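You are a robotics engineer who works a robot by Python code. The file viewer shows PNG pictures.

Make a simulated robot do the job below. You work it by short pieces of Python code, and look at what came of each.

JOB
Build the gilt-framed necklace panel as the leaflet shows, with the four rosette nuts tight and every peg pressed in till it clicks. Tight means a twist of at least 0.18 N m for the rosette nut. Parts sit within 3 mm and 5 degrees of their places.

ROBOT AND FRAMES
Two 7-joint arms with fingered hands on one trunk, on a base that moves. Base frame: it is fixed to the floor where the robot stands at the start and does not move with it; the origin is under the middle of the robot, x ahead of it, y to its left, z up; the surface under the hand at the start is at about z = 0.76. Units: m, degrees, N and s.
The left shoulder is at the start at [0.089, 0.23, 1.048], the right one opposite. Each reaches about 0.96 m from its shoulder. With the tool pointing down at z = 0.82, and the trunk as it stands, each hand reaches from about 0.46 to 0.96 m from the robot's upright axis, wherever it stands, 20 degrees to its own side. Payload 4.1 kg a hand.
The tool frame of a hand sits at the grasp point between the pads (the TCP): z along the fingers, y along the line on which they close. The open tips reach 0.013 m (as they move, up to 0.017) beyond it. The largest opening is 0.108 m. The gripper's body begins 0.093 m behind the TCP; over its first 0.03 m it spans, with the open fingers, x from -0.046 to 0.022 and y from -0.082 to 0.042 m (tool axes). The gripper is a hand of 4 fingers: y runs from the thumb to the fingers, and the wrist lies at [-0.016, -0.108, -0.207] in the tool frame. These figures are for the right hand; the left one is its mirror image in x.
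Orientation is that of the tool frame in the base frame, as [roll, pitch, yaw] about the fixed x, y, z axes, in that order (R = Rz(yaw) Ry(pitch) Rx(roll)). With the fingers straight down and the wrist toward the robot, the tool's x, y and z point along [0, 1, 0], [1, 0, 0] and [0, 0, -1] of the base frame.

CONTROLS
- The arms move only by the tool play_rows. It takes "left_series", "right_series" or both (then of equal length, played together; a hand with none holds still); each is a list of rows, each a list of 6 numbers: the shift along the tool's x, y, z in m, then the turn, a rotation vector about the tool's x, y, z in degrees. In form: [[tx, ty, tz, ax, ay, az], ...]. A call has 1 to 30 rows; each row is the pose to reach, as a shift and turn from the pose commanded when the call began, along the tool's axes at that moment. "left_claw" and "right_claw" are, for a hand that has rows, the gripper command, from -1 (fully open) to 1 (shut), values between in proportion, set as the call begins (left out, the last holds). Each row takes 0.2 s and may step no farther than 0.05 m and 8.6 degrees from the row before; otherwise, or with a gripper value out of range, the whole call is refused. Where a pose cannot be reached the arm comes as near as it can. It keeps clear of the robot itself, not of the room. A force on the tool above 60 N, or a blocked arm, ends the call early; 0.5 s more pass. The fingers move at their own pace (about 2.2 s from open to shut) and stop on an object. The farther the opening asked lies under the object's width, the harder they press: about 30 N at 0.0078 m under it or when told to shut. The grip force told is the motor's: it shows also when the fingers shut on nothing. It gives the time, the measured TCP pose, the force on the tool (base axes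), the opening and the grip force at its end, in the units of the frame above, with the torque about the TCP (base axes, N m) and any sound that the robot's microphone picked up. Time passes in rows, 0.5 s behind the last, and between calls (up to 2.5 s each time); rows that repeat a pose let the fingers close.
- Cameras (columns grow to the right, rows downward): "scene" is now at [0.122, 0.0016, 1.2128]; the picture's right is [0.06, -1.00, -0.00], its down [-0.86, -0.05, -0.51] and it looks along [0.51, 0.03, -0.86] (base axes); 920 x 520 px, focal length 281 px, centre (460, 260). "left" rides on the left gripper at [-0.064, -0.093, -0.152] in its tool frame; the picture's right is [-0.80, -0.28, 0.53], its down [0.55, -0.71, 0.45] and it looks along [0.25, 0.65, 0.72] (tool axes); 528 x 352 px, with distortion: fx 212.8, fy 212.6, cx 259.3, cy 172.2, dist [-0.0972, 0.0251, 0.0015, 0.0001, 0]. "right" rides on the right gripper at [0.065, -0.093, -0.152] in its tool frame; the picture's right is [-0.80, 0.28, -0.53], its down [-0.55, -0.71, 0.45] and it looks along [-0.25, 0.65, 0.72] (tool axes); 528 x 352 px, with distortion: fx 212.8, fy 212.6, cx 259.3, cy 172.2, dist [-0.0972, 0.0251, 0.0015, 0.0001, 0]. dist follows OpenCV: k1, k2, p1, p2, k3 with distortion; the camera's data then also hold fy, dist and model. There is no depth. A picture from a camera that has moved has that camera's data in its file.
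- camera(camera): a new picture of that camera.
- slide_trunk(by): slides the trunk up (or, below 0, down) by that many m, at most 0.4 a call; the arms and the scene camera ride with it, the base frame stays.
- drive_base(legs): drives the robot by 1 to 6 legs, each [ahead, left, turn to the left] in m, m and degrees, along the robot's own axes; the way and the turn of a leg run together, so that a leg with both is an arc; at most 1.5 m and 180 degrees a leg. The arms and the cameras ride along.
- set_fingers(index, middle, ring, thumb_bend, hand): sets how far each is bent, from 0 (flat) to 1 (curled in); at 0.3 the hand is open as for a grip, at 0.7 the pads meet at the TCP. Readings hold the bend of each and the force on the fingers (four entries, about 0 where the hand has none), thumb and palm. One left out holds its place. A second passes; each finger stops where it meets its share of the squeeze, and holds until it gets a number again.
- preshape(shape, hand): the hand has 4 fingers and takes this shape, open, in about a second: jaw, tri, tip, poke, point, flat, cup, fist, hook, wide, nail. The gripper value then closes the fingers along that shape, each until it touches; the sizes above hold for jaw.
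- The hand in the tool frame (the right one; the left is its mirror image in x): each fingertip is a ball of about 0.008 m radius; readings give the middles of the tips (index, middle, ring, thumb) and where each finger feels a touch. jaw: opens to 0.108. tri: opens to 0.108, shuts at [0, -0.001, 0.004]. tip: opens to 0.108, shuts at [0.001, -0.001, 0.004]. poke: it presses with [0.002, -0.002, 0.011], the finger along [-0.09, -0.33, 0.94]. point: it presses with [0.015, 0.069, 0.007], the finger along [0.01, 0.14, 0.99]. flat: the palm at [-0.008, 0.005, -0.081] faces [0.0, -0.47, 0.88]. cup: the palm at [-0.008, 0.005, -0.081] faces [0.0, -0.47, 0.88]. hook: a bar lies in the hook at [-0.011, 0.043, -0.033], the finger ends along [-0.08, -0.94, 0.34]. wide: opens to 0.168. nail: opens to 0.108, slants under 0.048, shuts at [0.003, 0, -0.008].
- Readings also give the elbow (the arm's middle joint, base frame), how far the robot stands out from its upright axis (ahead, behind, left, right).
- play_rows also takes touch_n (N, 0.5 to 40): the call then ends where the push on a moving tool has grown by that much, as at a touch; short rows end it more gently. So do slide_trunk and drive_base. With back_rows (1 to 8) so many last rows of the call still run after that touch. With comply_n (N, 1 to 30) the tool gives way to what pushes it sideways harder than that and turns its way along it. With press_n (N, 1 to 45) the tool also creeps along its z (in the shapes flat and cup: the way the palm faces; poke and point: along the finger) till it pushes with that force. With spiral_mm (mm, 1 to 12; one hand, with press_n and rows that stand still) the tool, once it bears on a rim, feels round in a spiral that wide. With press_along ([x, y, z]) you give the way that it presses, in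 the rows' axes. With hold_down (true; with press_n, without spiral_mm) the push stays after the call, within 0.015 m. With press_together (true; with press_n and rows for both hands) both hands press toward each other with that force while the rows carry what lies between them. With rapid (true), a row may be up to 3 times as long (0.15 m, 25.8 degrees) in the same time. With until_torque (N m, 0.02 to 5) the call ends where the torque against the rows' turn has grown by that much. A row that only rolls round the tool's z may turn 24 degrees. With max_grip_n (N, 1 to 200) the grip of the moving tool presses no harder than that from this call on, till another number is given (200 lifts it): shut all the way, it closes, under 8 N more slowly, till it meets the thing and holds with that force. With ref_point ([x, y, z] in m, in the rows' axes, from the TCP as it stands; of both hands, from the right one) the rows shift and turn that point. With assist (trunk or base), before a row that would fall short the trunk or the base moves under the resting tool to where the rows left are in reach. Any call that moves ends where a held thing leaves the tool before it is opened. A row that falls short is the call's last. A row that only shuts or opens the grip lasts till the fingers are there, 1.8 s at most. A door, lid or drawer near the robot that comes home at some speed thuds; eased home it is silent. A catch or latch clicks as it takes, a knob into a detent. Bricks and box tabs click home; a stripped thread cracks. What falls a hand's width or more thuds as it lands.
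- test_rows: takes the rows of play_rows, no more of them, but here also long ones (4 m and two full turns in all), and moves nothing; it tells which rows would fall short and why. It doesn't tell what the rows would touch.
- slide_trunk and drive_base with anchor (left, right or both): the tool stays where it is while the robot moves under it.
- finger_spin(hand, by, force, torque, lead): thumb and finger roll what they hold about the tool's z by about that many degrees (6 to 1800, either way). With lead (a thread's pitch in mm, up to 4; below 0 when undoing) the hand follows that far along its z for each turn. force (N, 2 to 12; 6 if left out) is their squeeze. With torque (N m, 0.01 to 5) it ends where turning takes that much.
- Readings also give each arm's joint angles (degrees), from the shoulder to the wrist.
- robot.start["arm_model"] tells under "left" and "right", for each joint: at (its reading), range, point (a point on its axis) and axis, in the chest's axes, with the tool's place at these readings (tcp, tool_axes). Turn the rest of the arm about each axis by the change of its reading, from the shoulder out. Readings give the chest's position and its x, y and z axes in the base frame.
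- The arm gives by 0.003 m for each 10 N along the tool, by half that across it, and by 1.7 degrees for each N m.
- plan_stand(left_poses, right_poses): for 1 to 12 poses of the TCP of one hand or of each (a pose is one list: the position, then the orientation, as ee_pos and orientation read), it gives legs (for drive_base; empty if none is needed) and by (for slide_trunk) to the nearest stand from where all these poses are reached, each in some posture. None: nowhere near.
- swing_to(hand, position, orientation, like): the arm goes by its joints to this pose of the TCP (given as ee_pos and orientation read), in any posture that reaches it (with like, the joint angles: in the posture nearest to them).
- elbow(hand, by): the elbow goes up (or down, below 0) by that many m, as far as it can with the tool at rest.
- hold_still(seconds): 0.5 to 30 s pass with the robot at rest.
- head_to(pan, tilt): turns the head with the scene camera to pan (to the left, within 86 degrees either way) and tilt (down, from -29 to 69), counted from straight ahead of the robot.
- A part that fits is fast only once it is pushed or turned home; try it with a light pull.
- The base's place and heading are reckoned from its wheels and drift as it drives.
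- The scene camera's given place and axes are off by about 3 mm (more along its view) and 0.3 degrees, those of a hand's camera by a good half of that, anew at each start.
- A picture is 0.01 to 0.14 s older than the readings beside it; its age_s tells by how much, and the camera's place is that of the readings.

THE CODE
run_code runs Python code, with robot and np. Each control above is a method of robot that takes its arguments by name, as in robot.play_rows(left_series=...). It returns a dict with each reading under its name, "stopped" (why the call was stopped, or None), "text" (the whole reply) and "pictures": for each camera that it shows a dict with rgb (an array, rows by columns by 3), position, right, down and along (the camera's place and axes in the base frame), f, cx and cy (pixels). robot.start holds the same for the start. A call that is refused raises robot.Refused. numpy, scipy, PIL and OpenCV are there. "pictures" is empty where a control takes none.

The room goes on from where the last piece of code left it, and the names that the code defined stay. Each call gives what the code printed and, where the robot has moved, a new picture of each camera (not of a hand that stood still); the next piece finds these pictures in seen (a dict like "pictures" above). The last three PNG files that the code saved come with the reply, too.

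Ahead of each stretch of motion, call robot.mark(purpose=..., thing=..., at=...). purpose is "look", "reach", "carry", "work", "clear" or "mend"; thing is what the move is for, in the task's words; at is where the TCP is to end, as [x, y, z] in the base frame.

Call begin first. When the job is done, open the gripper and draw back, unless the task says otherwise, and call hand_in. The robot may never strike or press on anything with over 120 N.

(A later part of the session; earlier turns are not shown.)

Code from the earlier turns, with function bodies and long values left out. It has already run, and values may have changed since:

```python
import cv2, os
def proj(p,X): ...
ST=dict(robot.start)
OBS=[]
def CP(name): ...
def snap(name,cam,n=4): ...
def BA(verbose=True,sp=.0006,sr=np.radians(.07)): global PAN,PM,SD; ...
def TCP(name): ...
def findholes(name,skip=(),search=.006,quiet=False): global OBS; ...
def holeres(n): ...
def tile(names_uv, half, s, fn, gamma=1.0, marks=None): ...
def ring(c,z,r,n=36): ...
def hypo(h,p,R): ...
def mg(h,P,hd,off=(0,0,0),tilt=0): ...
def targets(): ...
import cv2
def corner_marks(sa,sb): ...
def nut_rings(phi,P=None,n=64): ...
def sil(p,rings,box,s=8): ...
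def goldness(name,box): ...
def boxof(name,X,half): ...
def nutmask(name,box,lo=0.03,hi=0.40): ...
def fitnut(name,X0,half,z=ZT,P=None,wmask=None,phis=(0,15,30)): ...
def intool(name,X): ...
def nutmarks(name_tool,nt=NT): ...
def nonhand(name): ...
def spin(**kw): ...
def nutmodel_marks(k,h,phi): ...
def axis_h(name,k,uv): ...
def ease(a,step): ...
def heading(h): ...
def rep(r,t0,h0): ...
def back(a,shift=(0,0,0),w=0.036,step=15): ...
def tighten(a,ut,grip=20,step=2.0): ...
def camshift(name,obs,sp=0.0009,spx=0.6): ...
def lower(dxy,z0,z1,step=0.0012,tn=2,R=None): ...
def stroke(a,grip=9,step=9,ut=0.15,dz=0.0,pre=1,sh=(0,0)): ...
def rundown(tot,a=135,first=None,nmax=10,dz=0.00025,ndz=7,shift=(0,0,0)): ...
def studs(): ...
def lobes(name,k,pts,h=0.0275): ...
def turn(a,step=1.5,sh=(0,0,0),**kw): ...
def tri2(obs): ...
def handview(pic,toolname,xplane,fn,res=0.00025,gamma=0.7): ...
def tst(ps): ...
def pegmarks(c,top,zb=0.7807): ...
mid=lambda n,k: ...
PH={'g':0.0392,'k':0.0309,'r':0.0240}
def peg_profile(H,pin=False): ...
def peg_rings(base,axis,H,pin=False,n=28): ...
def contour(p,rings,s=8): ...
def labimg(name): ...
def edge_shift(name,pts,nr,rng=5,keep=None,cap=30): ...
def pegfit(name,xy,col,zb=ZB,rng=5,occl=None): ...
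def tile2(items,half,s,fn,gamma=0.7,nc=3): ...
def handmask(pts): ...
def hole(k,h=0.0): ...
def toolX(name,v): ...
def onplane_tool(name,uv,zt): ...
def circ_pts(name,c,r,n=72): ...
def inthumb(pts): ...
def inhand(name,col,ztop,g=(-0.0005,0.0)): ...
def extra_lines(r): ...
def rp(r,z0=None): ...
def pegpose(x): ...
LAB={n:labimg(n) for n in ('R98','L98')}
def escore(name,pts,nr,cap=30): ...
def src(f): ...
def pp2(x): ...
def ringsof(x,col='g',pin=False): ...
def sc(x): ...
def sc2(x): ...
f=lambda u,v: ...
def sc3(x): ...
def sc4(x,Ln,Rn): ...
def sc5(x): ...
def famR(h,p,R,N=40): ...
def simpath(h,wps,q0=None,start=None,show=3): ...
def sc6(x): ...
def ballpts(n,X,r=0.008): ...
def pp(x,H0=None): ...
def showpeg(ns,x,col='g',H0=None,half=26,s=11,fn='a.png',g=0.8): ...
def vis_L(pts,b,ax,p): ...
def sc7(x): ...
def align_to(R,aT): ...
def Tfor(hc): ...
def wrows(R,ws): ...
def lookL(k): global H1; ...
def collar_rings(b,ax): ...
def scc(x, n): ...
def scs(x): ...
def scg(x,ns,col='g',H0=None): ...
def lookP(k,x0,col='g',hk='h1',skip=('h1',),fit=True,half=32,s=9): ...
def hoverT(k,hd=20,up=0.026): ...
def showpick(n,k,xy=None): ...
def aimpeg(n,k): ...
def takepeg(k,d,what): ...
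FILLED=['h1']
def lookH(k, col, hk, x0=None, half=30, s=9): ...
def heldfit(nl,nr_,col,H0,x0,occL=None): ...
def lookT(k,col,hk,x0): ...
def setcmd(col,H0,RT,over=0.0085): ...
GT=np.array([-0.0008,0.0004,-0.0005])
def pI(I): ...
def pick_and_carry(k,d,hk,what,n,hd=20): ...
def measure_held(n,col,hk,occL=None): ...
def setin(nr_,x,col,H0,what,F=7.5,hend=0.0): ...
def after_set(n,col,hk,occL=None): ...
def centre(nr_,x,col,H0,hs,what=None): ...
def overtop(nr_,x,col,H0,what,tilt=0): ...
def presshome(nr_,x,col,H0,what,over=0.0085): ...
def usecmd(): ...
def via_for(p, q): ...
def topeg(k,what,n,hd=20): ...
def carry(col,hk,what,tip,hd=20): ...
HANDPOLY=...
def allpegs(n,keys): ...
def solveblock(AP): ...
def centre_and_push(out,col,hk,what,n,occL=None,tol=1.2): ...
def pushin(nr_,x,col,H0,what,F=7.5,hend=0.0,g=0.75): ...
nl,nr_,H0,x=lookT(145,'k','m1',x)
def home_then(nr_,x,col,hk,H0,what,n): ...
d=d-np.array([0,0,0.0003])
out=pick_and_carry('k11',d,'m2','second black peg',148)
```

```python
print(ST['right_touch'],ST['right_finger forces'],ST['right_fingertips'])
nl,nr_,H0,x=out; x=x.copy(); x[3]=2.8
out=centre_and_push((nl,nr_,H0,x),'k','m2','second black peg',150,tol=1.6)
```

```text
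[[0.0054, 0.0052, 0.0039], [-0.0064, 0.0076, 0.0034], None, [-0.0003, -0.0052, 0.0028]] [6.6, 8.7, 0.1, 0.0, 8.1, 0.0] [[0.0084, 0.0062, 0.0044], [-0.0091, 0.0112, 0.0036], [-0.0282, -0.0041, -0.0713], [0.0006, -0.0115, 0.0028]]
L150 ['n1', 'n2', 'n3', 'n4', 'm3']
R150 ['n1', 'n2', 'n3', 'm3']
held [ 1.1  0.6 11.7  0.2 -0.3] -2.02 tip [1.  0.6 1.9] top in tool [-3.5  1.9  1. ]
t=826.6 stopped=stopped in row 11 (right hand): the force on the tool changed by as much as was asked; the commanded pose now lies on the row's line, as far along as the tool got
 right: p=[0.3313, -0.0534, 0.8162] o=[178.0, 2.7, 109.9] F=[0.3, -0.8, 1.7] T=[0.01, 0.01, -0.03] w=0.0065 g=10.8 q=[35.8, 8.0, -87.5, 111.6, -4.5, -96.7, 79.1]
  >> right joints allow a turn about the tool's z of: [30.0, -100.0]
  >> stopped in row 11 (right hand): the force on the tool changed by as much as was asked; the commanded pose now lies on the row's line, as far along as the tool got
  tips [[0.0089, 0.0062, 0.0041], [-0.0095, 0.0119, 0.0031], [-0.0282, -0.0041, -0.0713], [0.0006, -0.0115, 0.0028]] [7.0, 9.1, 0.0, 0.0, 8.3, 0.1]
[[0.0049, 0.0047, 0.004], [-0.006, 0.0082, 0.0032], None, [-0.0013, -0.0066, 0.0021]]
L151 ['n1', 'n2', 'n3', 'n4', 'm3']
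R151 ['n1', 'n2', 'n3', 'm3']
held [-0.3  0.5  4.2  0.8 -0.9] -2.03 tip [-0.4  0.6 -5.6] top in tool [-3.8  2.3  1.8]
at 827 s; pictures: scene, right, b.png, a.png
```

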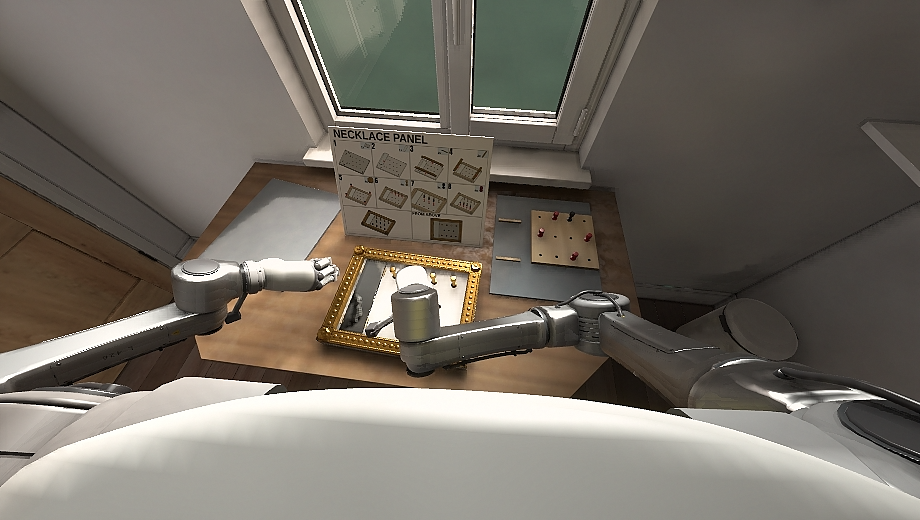

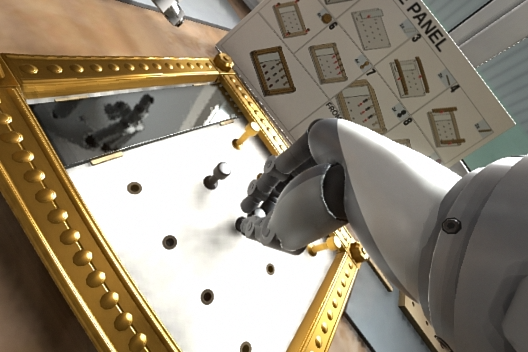

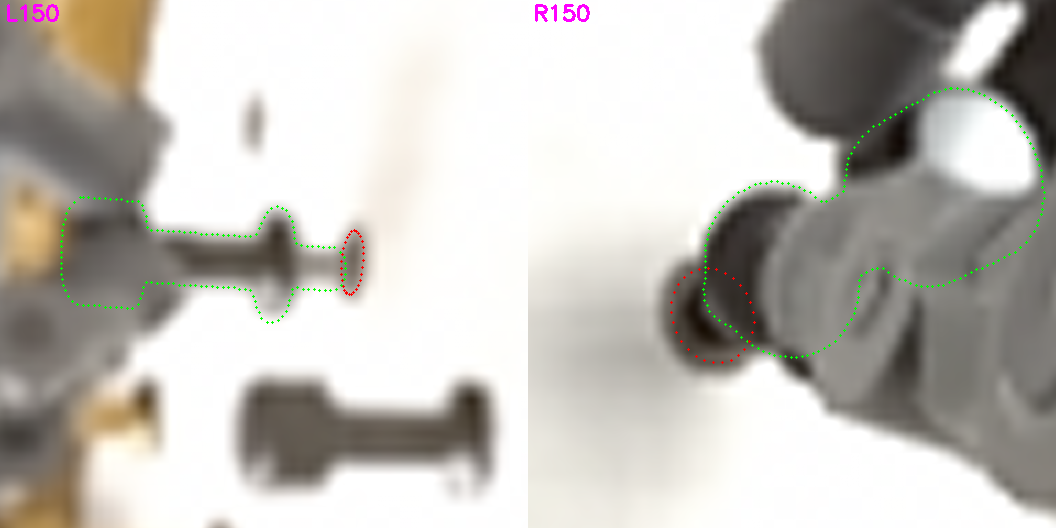

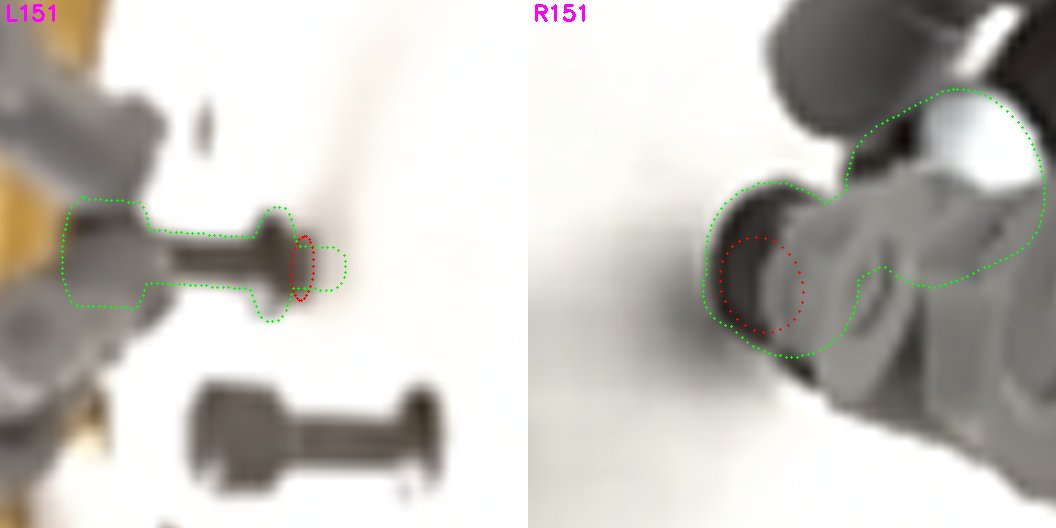

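```python
def finish(out,col,hk,what,n,tilt=0):
    nl,nr_,H0,x=out; x=np.array([x[0]*0.5,x[1]*0.5,4.8,x[3]*0.5,x[4]*0.5])
    r=overtop(nr_,x,col,H0,what,tilt)
    nl,nr_,H0,x=lookT(n,col,hk,x)
    os.replace('a.png','b.png')
    if not(2.0<x[2]<6.5 and np.hypot(x[3],x[4])<6 and np.hypot(x[0],x[1])<1.5): print('CHECK'); return False,(nl,nr_,H0,x)
    return home_then(nr_,x,col,hk,H0,what,n+1),(nl,nr_,H0,x)
ok,o2=finish(out,'k','m2','second black peg',152)
if ok: d,s_=topeg('k02','third black peg','R154')
```

```text
t=829.5 stopped=None
 right: p=[0.3194, -0.0733, 0.8318] o=[179.9, -0.3, 110.0] F=[0.0, 0.6, 0.4] T=[-0.01, -0.01, -0.01] w=0.0248 g=0.0 q=[33.8, 10.9, -85.4, 118.2, -3.2, -98.1, 78.1]
  >> right joints allow a turn about the tool's z of: [30.0, -100.0]
  tips [[0.0104, 0.0194, 0.004], [-0.0087, 0.0204, 0.0039], [-0.0268, -0.0071, -0.0599], [-0.0009, -0.0206, 0.0038]] [0.0, 0.1, 0.1, 0.1, 0.0, 0.0]
L152 ['n1', 'n2', 'n3', 'n4', 'm3']
R152 ['n1', 'n2', 'n3', 'n4']
peg [-0.3  0.4  5.1 -0.5  1. ] -1.58 top [-0.5  0.9 36. ] ball [-1.8  0.1 48.8]
t=832.3 stopped=None
 right: p=[0.3231, -0.0714, 0.824] o=[179.0, -0.8, 110.0] F=[-0.4, -1.0, 16.7] T=[0.22, -0.24, -0.01] w=0.0245 g=0.1 q=[33.9, 11.4, -86.1, 116.7, -4.1, -95.8, 79.0]
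 heard: snap
  >> right joints allow a turn about the tool's z of: [30.0, -100.0]
  >> heard: snap
  tips [[0.0089, 0.0177, 0.0043], [-0.0087, 0.0204, 0.0039], [-0.0268, -0.0071, -0.0599], [-0.0009, -0.0206, 0.0038]] [16.6, 0.1, 0.0, 0.0, 0.1, 0.0]
[[0.0081, 0.0189, 0.0122], None, None, None] [-0.15, -1.06, 16.79]
L153 ['n1', 'n2', 'n3', 'n4', 'm3']
R153 ['n1', 'n2', 'n3', 'n4']
peg [0.1 0.2 0.4 2.1 0.7] -1.67 top [ 1.2  0.5 31.3] ball [ 0.6 -0.5 40.3]
HOME
t=836.7 stopped=None
 right: p=[0.6349, -0.4813, 0.838] o=[-180.0, 0.0, 110.1] F=[-0.3, 0.4, -0.1] T=[-0.01, 0.0, -0.02] w=0.0332 g=0.1 q=[41.6, 56.3, -61.2, 95.9, 43.0, -43.8, 38.3]
  >> right joints allow a turn about the tool's z of: [170.0, -100.0]
k02 xy [ 0.6338 -0.4835] score 0.66 shift tool [ 0.3 -1.8 27.5]
at 837 s; pictures: scene, right, b.png, c.png, a.png
```

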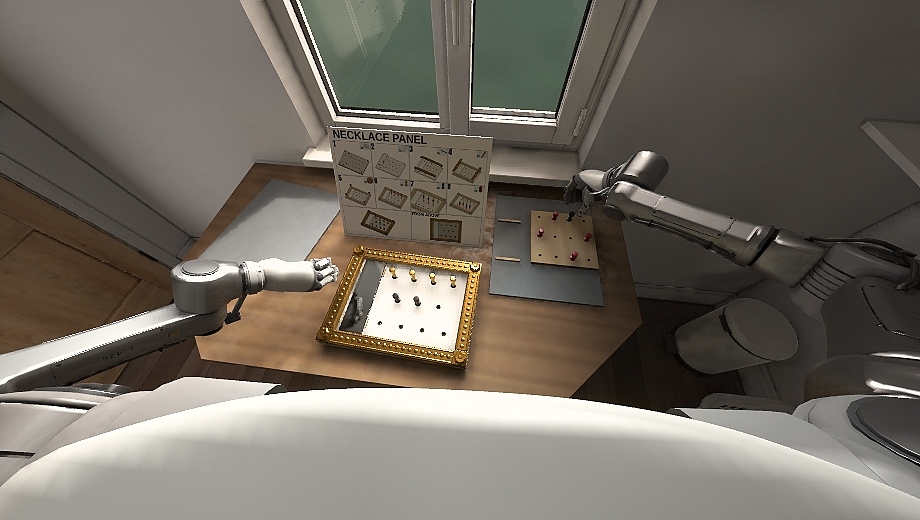

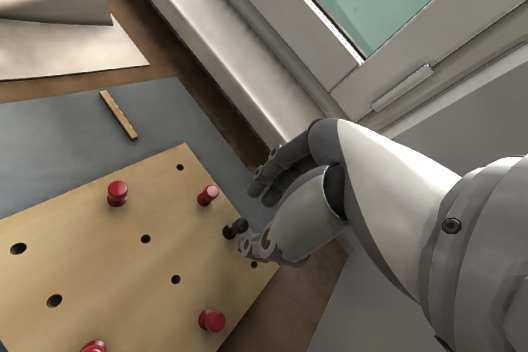

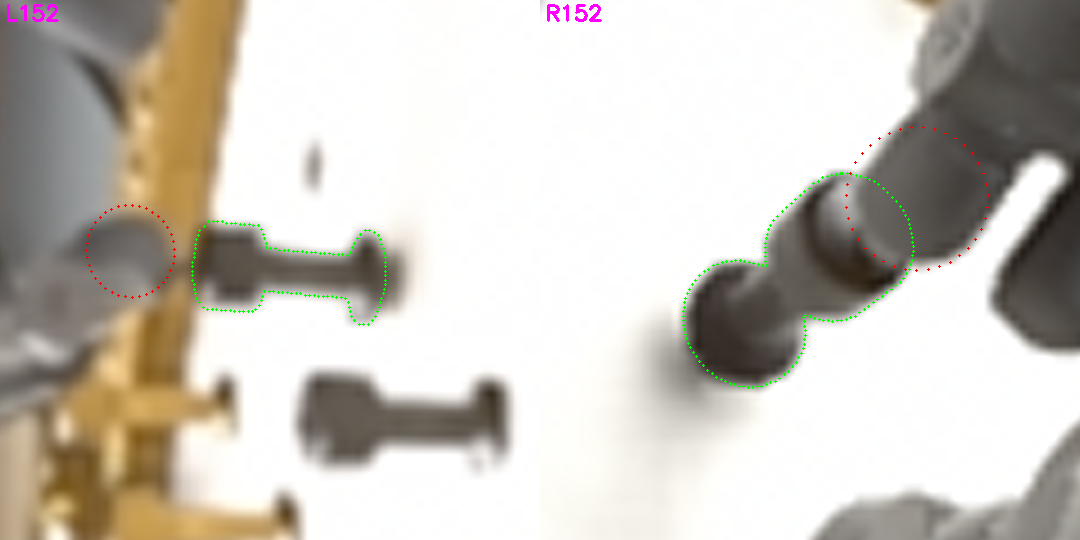

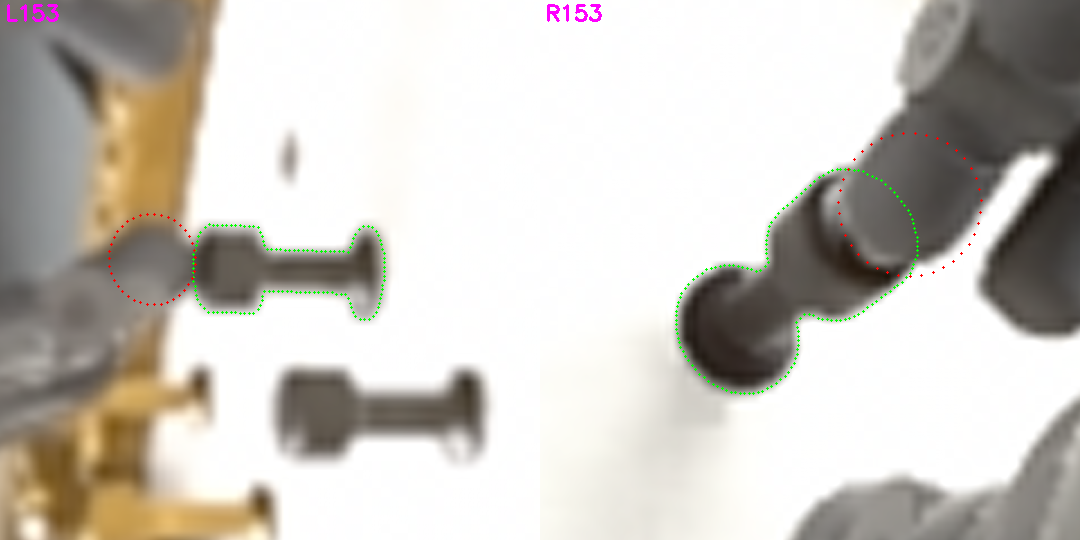

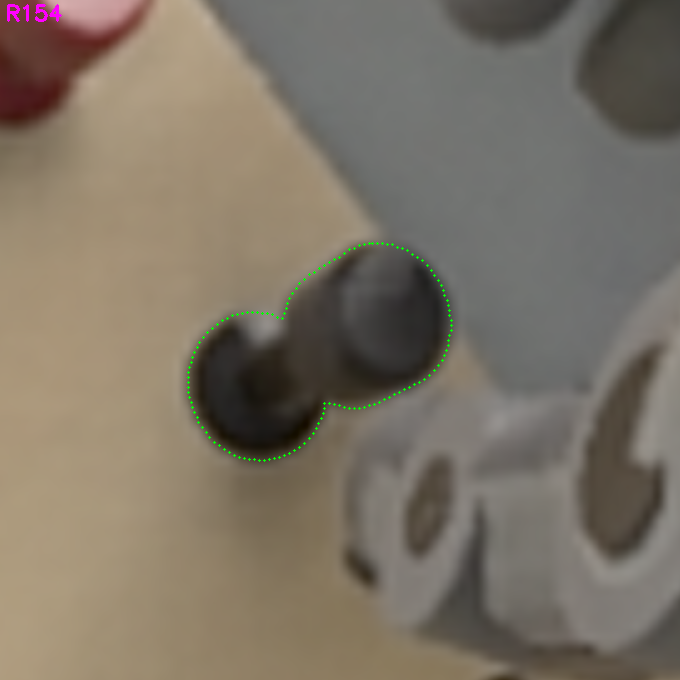

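```python
d=d+np.array([0.0002,-0.0003,-0.0008])
out=pick_and_carry('k02',d,'m3','third black peg',155)
```

```text
t=840.0 stopped=None
 right: p=[0.6313, -0.4818, 0.8114] o=[-179.9, 0.0, 110.1] F=[-0.4, 0.1, 0.4] T=[0.0, 0.01, 0.02] w=0.0065 g=7.0 q=[40.1, 54.7, -62.3, 93.5, 40.8, -41.4, 38.8]
  >> right joints allow a turn about the tool's z of: [160.0, -20.0]
  tips [[0.0104, 0.0071, 0.0038], [-0.0102, 0.0097, 0.0052], [-0.0271, -0.008, -0.0637], [0.0001, -0.0128, 0.0027]] [2.1, 4.2, 0.0, 0.0, 6.6, 0.0]
[[0.005, 0.0038, 0.0039], [-0.0063, 0.0063, 0.0048], None, [-0.0017, -0.0064, 0.003]]
{'collar': array([-1.4,  0.5, 29.9]), 'top': array([-2.1,  2. , -0.5]), 'tilt': array([ 1.3, -2.8]), 'tip': array([-1.2,  0.1, 37.9]), 's': array([0.6, 0.3])}
t=845.4 stopped=None
 right: p=[0.329, -0.1078, 0.8267] o=[-179.9, 0.1, 110.1] F=[0.4, 0.5, 0.0] T=[0.01, -0.04, -0.03] w=0.0054 g=7.0 q=[34.2, 16.7, -85.6, 121.4, -2.3, -96.1, 78.4]
  >> right joints allow a turn about the tool's z of: [40.0, -100.0]
L156 ['n1', 'n2', 'n3', 'n4']
R156 ['n1', 'n2', 'n3', 'n4']
{'collar': array([-2.4,  1.2, 29.9]), 'top': array([-2.3,  0.8, -0.5]), 'tilt': array([-0.2,  0.7]), 'tip': array([-2.4,  1.3, 37.9]), 's': array([0.8, 0.8])}
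mono [ 1.3 -0.1 16.6 -0.7  0.2]
held [ 0.9 -0.2 16.8 -0.3  0.3] -1.92 tip [ 0.9 -0.2  7. ] top in tool [-2.1  0.6 -0.8]
at 845 s; pictures: scene, right, a.png
```

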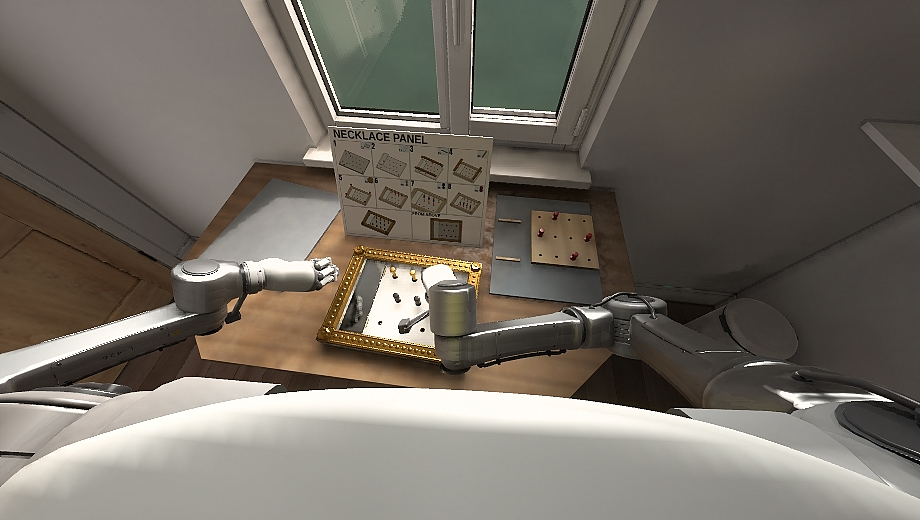

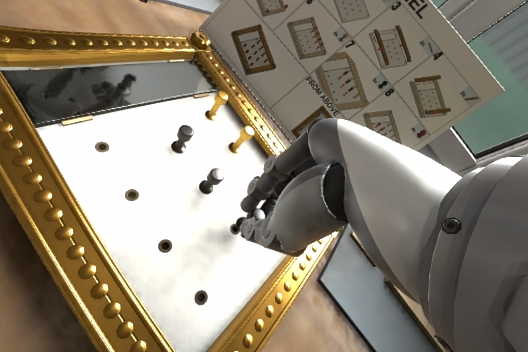

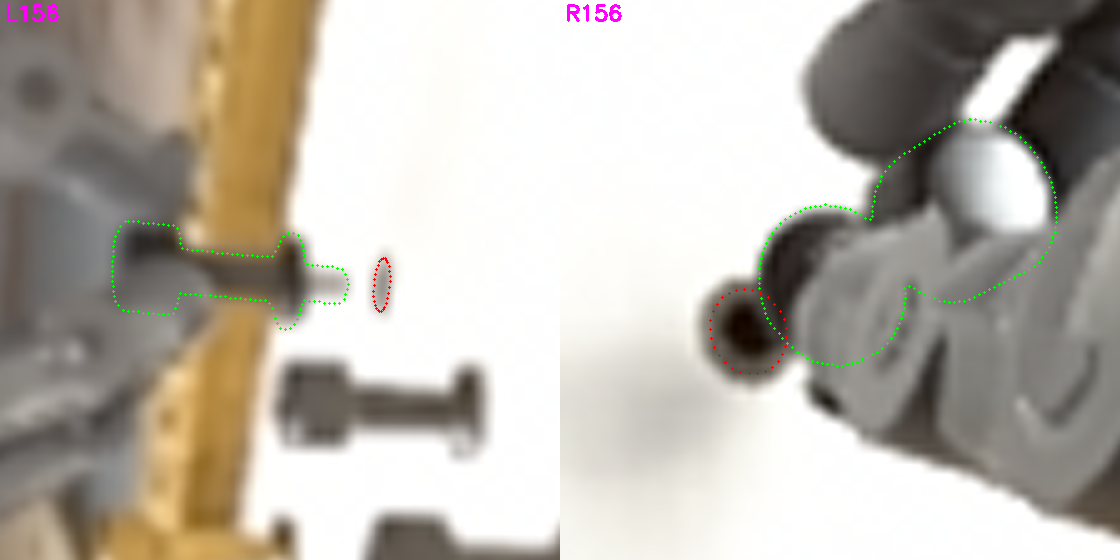

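```python
out=centre_and_push(out,'k','m3','third black peg',157,tol=1.6)
```

```text
L157 ['n1', 'n2', 'n3', 'n4']
R157 ['n1', 'n2', 'n3', 'n4']
held [-2.   0.6 12.2  4.3 -1.5] -2.09 tip [-2.7  0.8  2.5] top in tool [-2.2  1.  -0.2]
off by 2.840852880144316
at 847 s; pictures: scene, right, b.png
```

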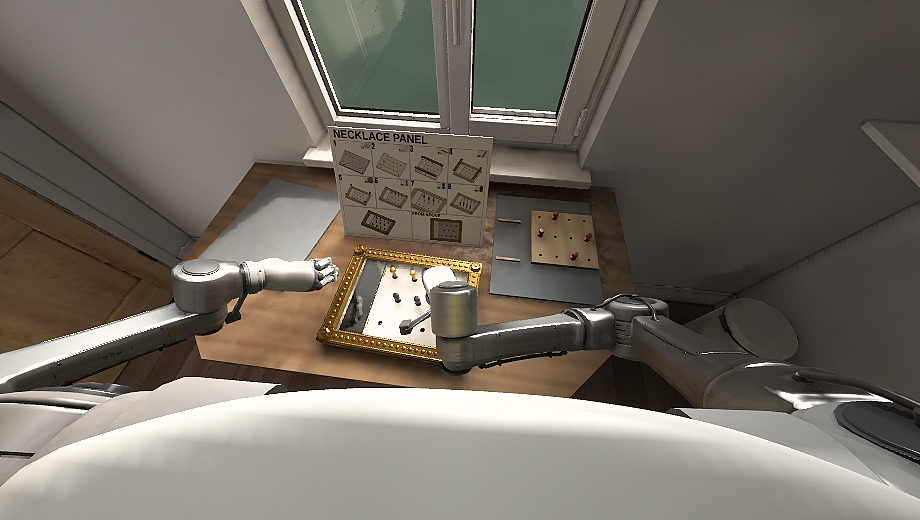

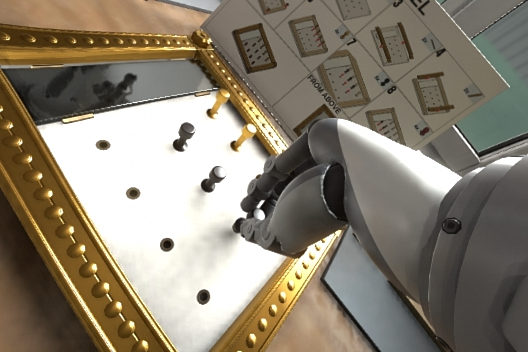

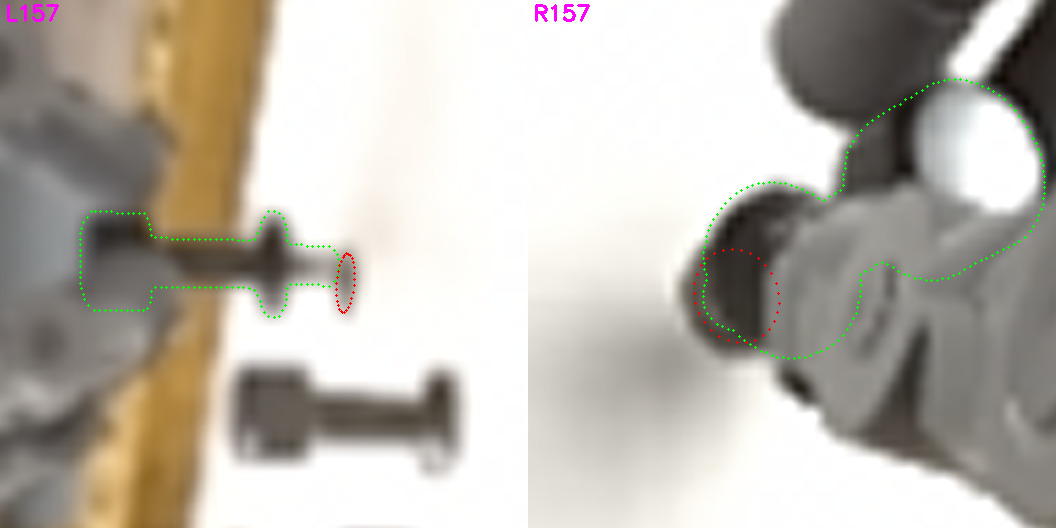

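```python
nl,nr_,H0,x=out
b,ax=pp(x,H0); print('collar in tool',intool(nr_,b)*1000, ST['right_touch'],ST['right_finger forces'],ST['right_finger_force'])
print(TCP('R156')[0],TCP('R157')[0])
tile2([('R156',(248,218),[]),('R157',(248,218),[]),('L156',tuple(np.ravel(proj(CP('L157'),b))),[]),('L157',tuple(np.ravel(proj(CP('L157'),b))),[])],22,12,'a.png',gamma=0.7,nc=2)
```

```text
collar in tool [-0.8489 -0.8608 30.5873] [[0.0055, 0.0032, 0.0038], [-0.0062, 0.0062, 0.0056], None, [-0.0012, -0.0072, 0.0031]] [2.8, 4.8, 0.0, 0.0, 5.8, 0.0] 6.6
[ 0.3286 -0.1087  0.827 ] [ 0.3278 -0.109   0.8228]
at 847 s; pictures: a.png
```

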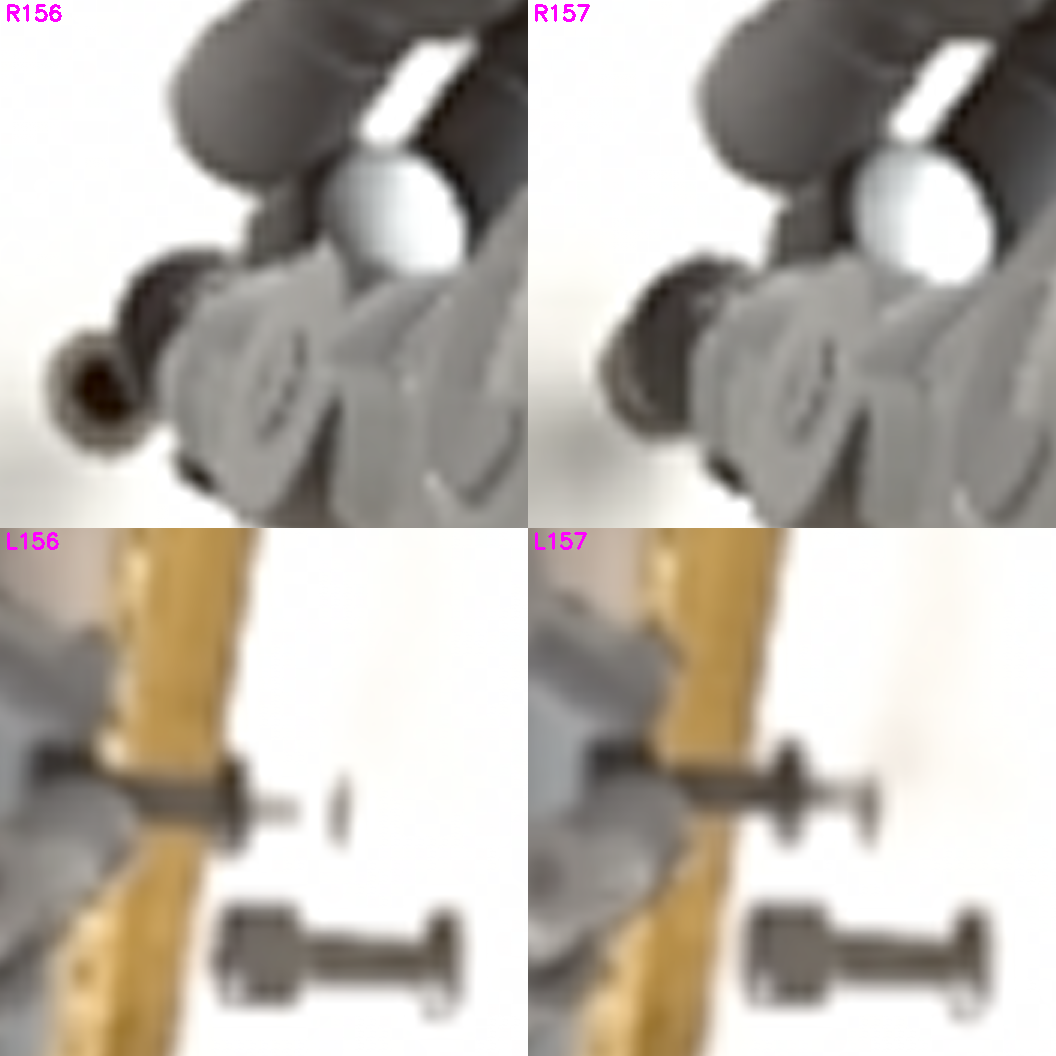

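```python
x2=x.copy(); x2[3]=3.5; x2[0]=-1.9
out=centre_and_push((nl,nr_,H0,x2),'k','m3','third black peg',158,tol=1.5)
```

```text
L158 ['n1', 'n2', 'n3', 'n4']
R158 ['n1', 'n2', 'n3', 'n4']
held [ 0.1 -0.4 11.8  0.7  0.3] -1.97 tip [ 0.  -0.5  2. ] top in tool [-2.3  0.9 -0.1]
t=850.2 stopped=stopped in row 10 (right hand): the force on the tool changed by as much as was asked; the commanded pose now lies on the row's line, as far along as the tool got
 right: p=[0.3288, -0.1076, 0.8149] o=[177.5, 2.5, 110.0] F=[-0.1, -0.9, 1.7] T=[0.01, 0.0, -0.01] w=0.0062 g=10.5 q=[34.0, 16.2, -88.5, 119.0, -6.7, -95.7, 79.4]
  >> right joints allow a turn about the tool's z of: [40.0, -110.0]
  >> stopped in row 10 (right hand): the force on the tool changed by as much as was asked; the commanded pose now lies on the row's line, as far along as the tool got
  tips [[0.01, 0.0072, 0.004], [-0.0094, 0.0093, 0.0055], [-0.0272, -0.0043, -0.0704], [-0.0003, -0.0131, 0.0032]] [3.9, 7.6, 0.1, 0.1, 9.9, 0.1]
[[0.0051, 0.0023, 0.0045], [-0.0062, 0.0056, 0.0037], None, [-0.001, -0.0071, 0.0023]]
L159 ['n1', 'n2', 'n3', 'n4']
R159 ['n1', 'n2', 'n3', 'n4']
held [-0.3  0.8  4.6  1.  -1.4] -2.15 tip [-0.5  1.  -5.1] top in tool [-2.7  0.5 -0.1]
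at 850 s; pictures: scene, right, b.png, a.png
```

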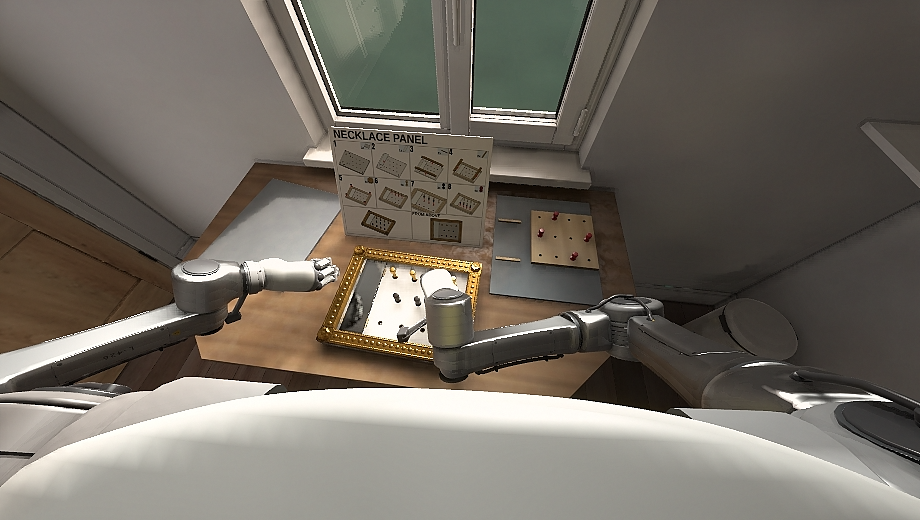

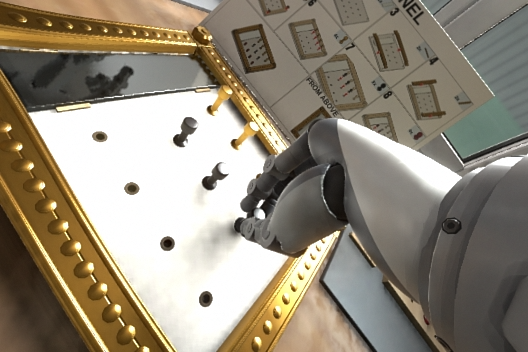

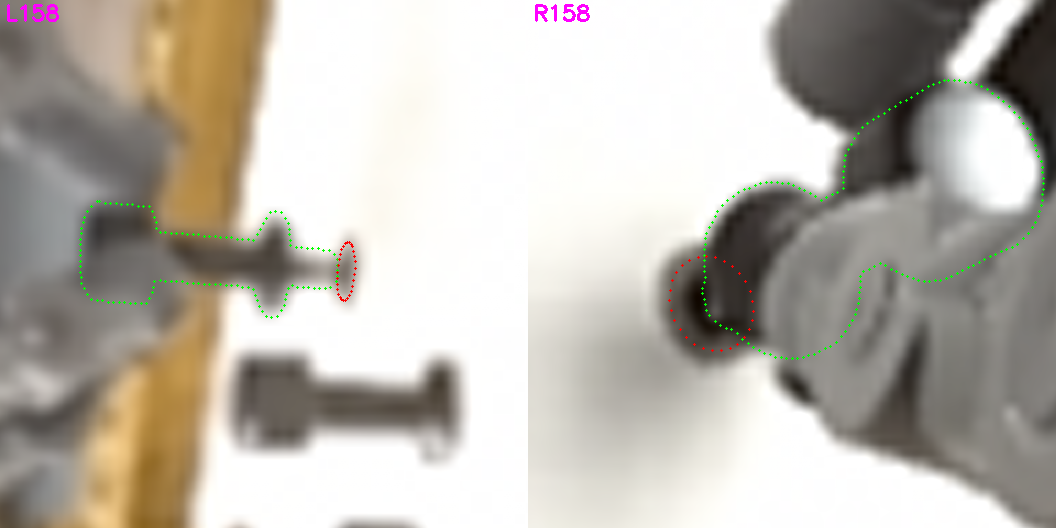

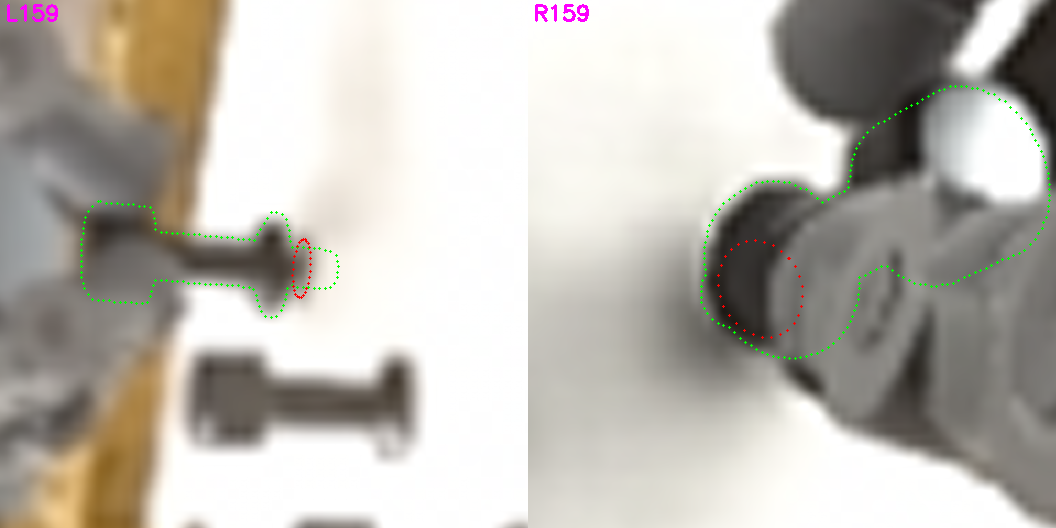

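```python
ok,o2=finish(out,'k','m3','third black peg',160)
if ok: d,s_=topeg('r10','first red peg','R162')
```

```text
t=853.1 stopped=None
 right: p=[0.3129, -0.1275, 0.8338] o=[179.8, -0.1, 110.1] F=[0.0, -0.2, 1.1] T=[0.02, -0.05, 0.0] w=0.0263 g=0.1 q=[32.1, 18.9, -86.4, 125.6, -4.7, -97.5, 78.2]
  >> right joints allow a turn about the tool's z of: [40.0, -100.0]
  tips [[0.0087, 0.0208, 0.0036], [-0.0094, 0.0201, 0.0045], [-0.0268, -0.0085, -0.0601], [-0.001, -0.0207, 0.0028]] [0.0, 0.0, 0.0, 0.0, 0.1, 0.0]
L160 ['n1', 'n2', 'n3', 'n4']
R160 ['n1', 'n2', 'n3', 'n4']
peg [-0.3  0.5  5.  -1.3  1.9] -1.52 top [-1.   1.5 35.9] ball [-0.4 -0.9 50.1]
t=856.2 stopped=None
 right: p=[0.3169, -0.125, 0.8235] o=[178.9, -0.7, 110.1] F=[-1.4, -1.7, 18.2] T=[0.28, -0.23, -0.02] w=0.0253 g=0.0 q=[32.1, 19.6, -87.2, 123.9, -5.8, -94.7, 79.2]
 heard: snap
  >> right joints allow a turn about the tool's z of: [50.0, -110.0]
  >> heard: snap
  tips [[0.0089, 0.0183, 0.0039], [-0.0094, 0.0201, 0.0045], [-0.0268, -0.0085, -0.0601], [-0.0011, -0.0199, 0.0025]] [17.6, 0.0, 0.0, 0.0, 0.0, 0.0]
[[0.0097, 0.0189, 0.0119], None, None, None] [-1.04, -0.76, 17.22]
L161 ['n1', 'n2', 'n3', 'n4']
R161 ['n1', 'n2', 'n3', 'n4']
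peg [0.3 0.1 0.2 1.1 0.9] -1.61 top [ 0.9  0.6 31.1] ball [ 1.  -0.4 40.6]
HOME
t=859.2 stopped=None
 right: p=[0.5691, -0.3892, 0.8286] o=[179.9, -0.2, 110.1] F=[0.3, -0.7, 0.3] T=[0.0, -0.01, 0.02] w=0.0357 g=0.0 q=[38.2, 52.2, -64.5, 108.2, 27.0, -53.0, 54.4]
  >> right joints allow a turn about the tool's z of: [120.0, -40.0]
r10 xy [ 0.5704 -0.3885] score 0.7 shift tool [ 1.1  0.7 25. ]
at 859 s; pictures: scene, right, b.png, c.png, a.png
```

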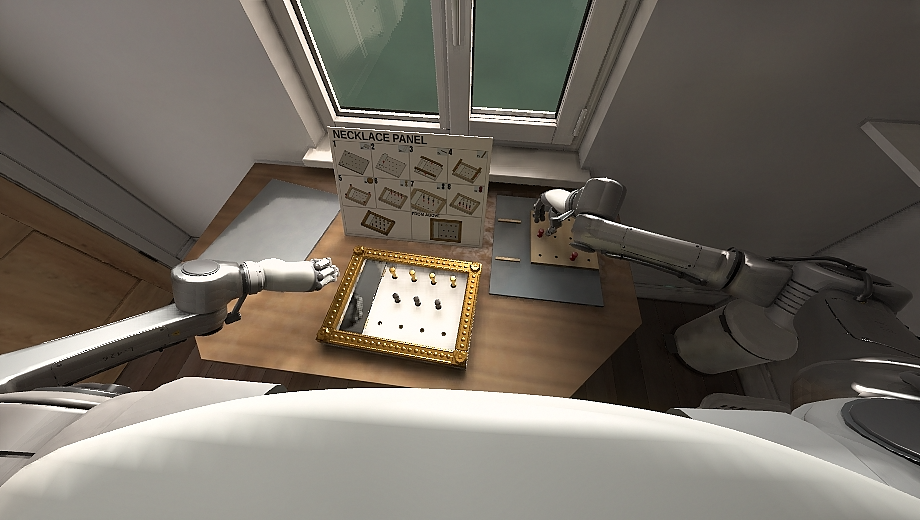

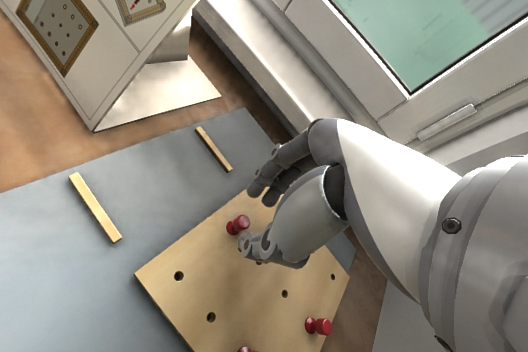

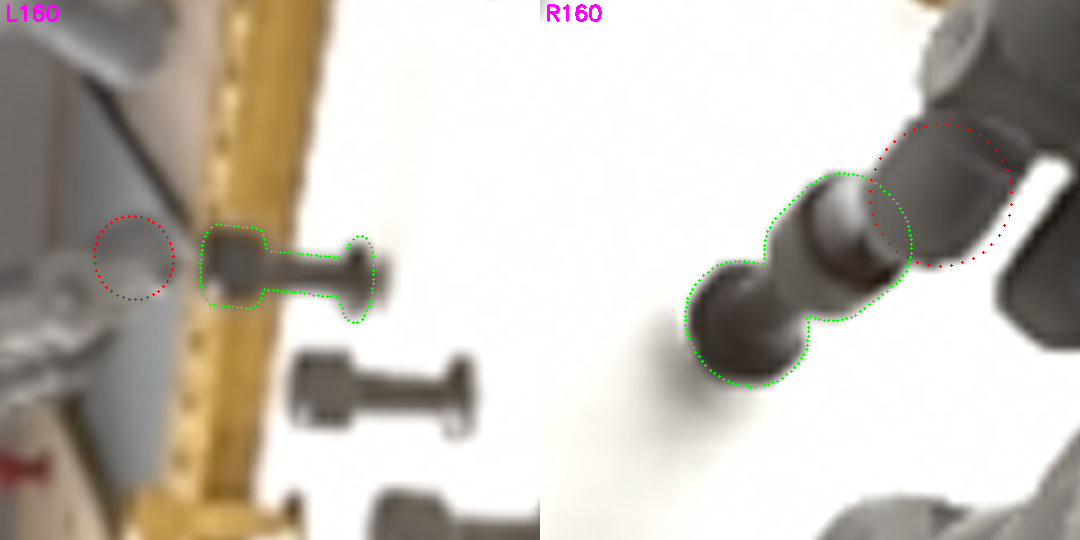

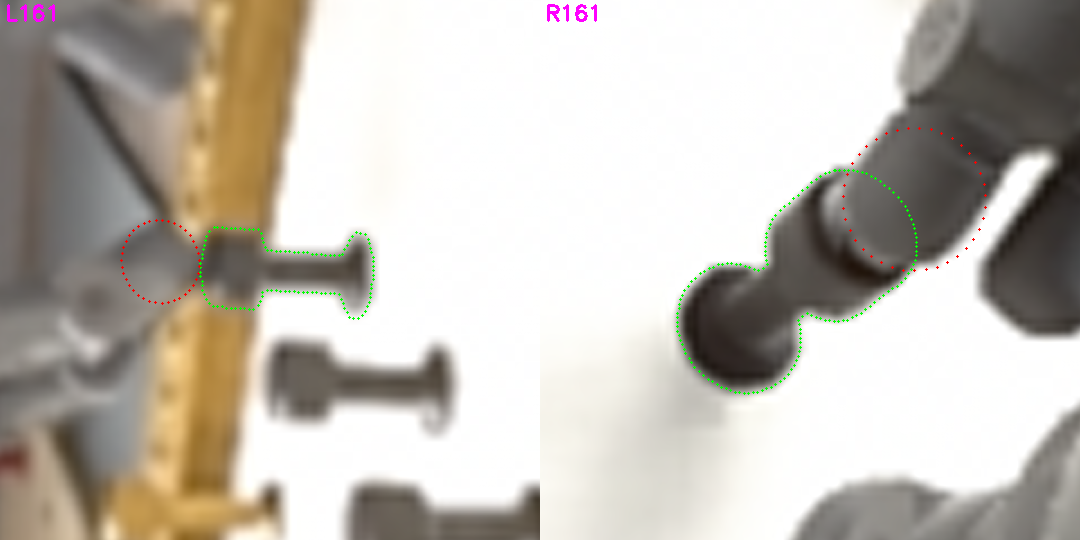

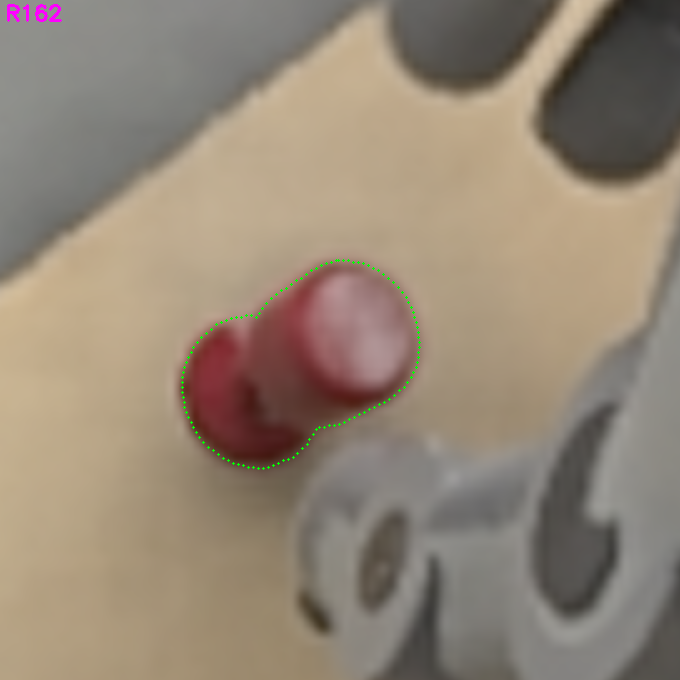

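```python
COL=lambda k:{'h':'g','m':'k','n':'r'}[k[0]]
def pegobs(n,quiet=False):
    p=CP(n); used=[]
    for k in FILLED:
        b=hole(k)
        if (b-p['position'])@p['along']<0.06: continue
        pts,nr=contour(p,peg_rings(b,[0,0,1],PH[COL(k)]))
        if pts[:,0].min()<4 or pts[:,1].min()<4 or pts[:,0].max()>524 or pts[:,1].max()>348: continue
        keep=np.ones(len(pts),bool)
        if n[0]=='R':
            keep=np.array([cv2.pointPolygonTest(HANDPOLY,(float(a),float(c)),True)<-1 for a,c in pts])
            if keep.mean()<0.8: continue
        d,s=edge_shift(n,pts,nr,2.5,keep,cap=40)
        if s>0.6 and np.abs(d).max()<2.4:
            uv=np.ravel(proj(p,b))+d; OBS.append((n,k,uv[0],uv[1],.35)); used.append((k,np.round(d,1).tolist()))
    if not quiet: print(n,used)
def lookH(k,col,hk,x0=None,half=30,s=9):
    nl,nr_='L%d'%k,'R%d'%k
    snap(nl,'left',6); snap(nr_,'right',6)
    sk=tuple(FILLED)+(hk,)
    for n in (nl,nr_):
        findholes(n,skip=sk); pegobs(n); LAB[n]=labimg(n)
    BA(False); H0=hole(hk); holeres(nl); holeres(nr_)
    return nl,nr_,H0
def pick_red(k,d,hk,what,n):
    if not takepeg(k,d,what): return None
    r=carry('r',hk,what,np.array([-0.0014,0.0]))
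    if r is None: return None
    nl,nr_,H0=lookH(n,'r',hk)
    c_=toolX(nr_,[-0.0015,0.0003,GT[2]+PH['r']])
    x=np.r_[(c_-H0)*1000,0,0]; print('prior',np.round(x,1))
    x=heldfit(nl,nr_,'r',H0,x)
    showpeg([nl,nr_],x,'r',H0,half=28,s=10)
    return nl,nr_,H0,x
out=pick_red('r10',d-np.array([0,0,0.0002]),'n1','first red peg',163)
```

```text
t=863.0 stopped=None
 right: p=[0.569, -0.386, 0.8037] o=[179.8, -0.2, 110.1] F=[0.4, 0.4, 0.0] T=[0.04, -0.01, 0.03] w=0.0063 g=6.9 q=[36.5, 50.2, -64.8, 105.2, 24.7, -51.1, 54.2]
  >> right joints allow a turn about the tool's z of: [90.0, -40.0]
  tips [[0.0096, 0.0062, 0.0035], [-0.0099, 0.0097, 0.0041], [-0.0262, -0.007, -0.0665], [0.0002, -0.0149, 0.0033]] [3.5, 4.1, 0.0, 0.1, 5.7, 0.1]
[[0.0048, 0.0029, 0.0045], [-0.0058, 0.0055, 0.0039], None, [-0.0006, -0.0073, 0.0035]]
t=868.8 stopped=None
 right: p=[0.2794, 0.0327, 0.8203] o=[-179.7, 0.1, 109.9] F=[1.0, 0.1, -0.2] T=[0.01, -0.04, -0.02] w=0.0061 g=10.4 q=[46.9, -3.4, -96.4, 104.7, 6.7, -98.7, 95.9]
  >> right joints allow a turn about the tool's z of: [50.0, -110.0]
L163 ['n2']
L163 [('h1', [-0.2, -0.5]), ('h2', [-0.1, -0.2]), ('m1', [-0.7, -0.1])]
R163 ['n2', 'n3']
R163 [('m3', [0.3, -0.3])]
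L163 4 [ 0.03 -0.01]
R163 3 [-0.06  0.14]
prior [ 1.3  0.6 16.8  0.   0. ]
held [ 0.4 -0.3 16.4  4.3  0.5] -1.98 tip [-0.3 -0.4  6.7] top in tool [-2.5  0.8 -0.1]
at 869 s; pictures: scene, right, a.png
```

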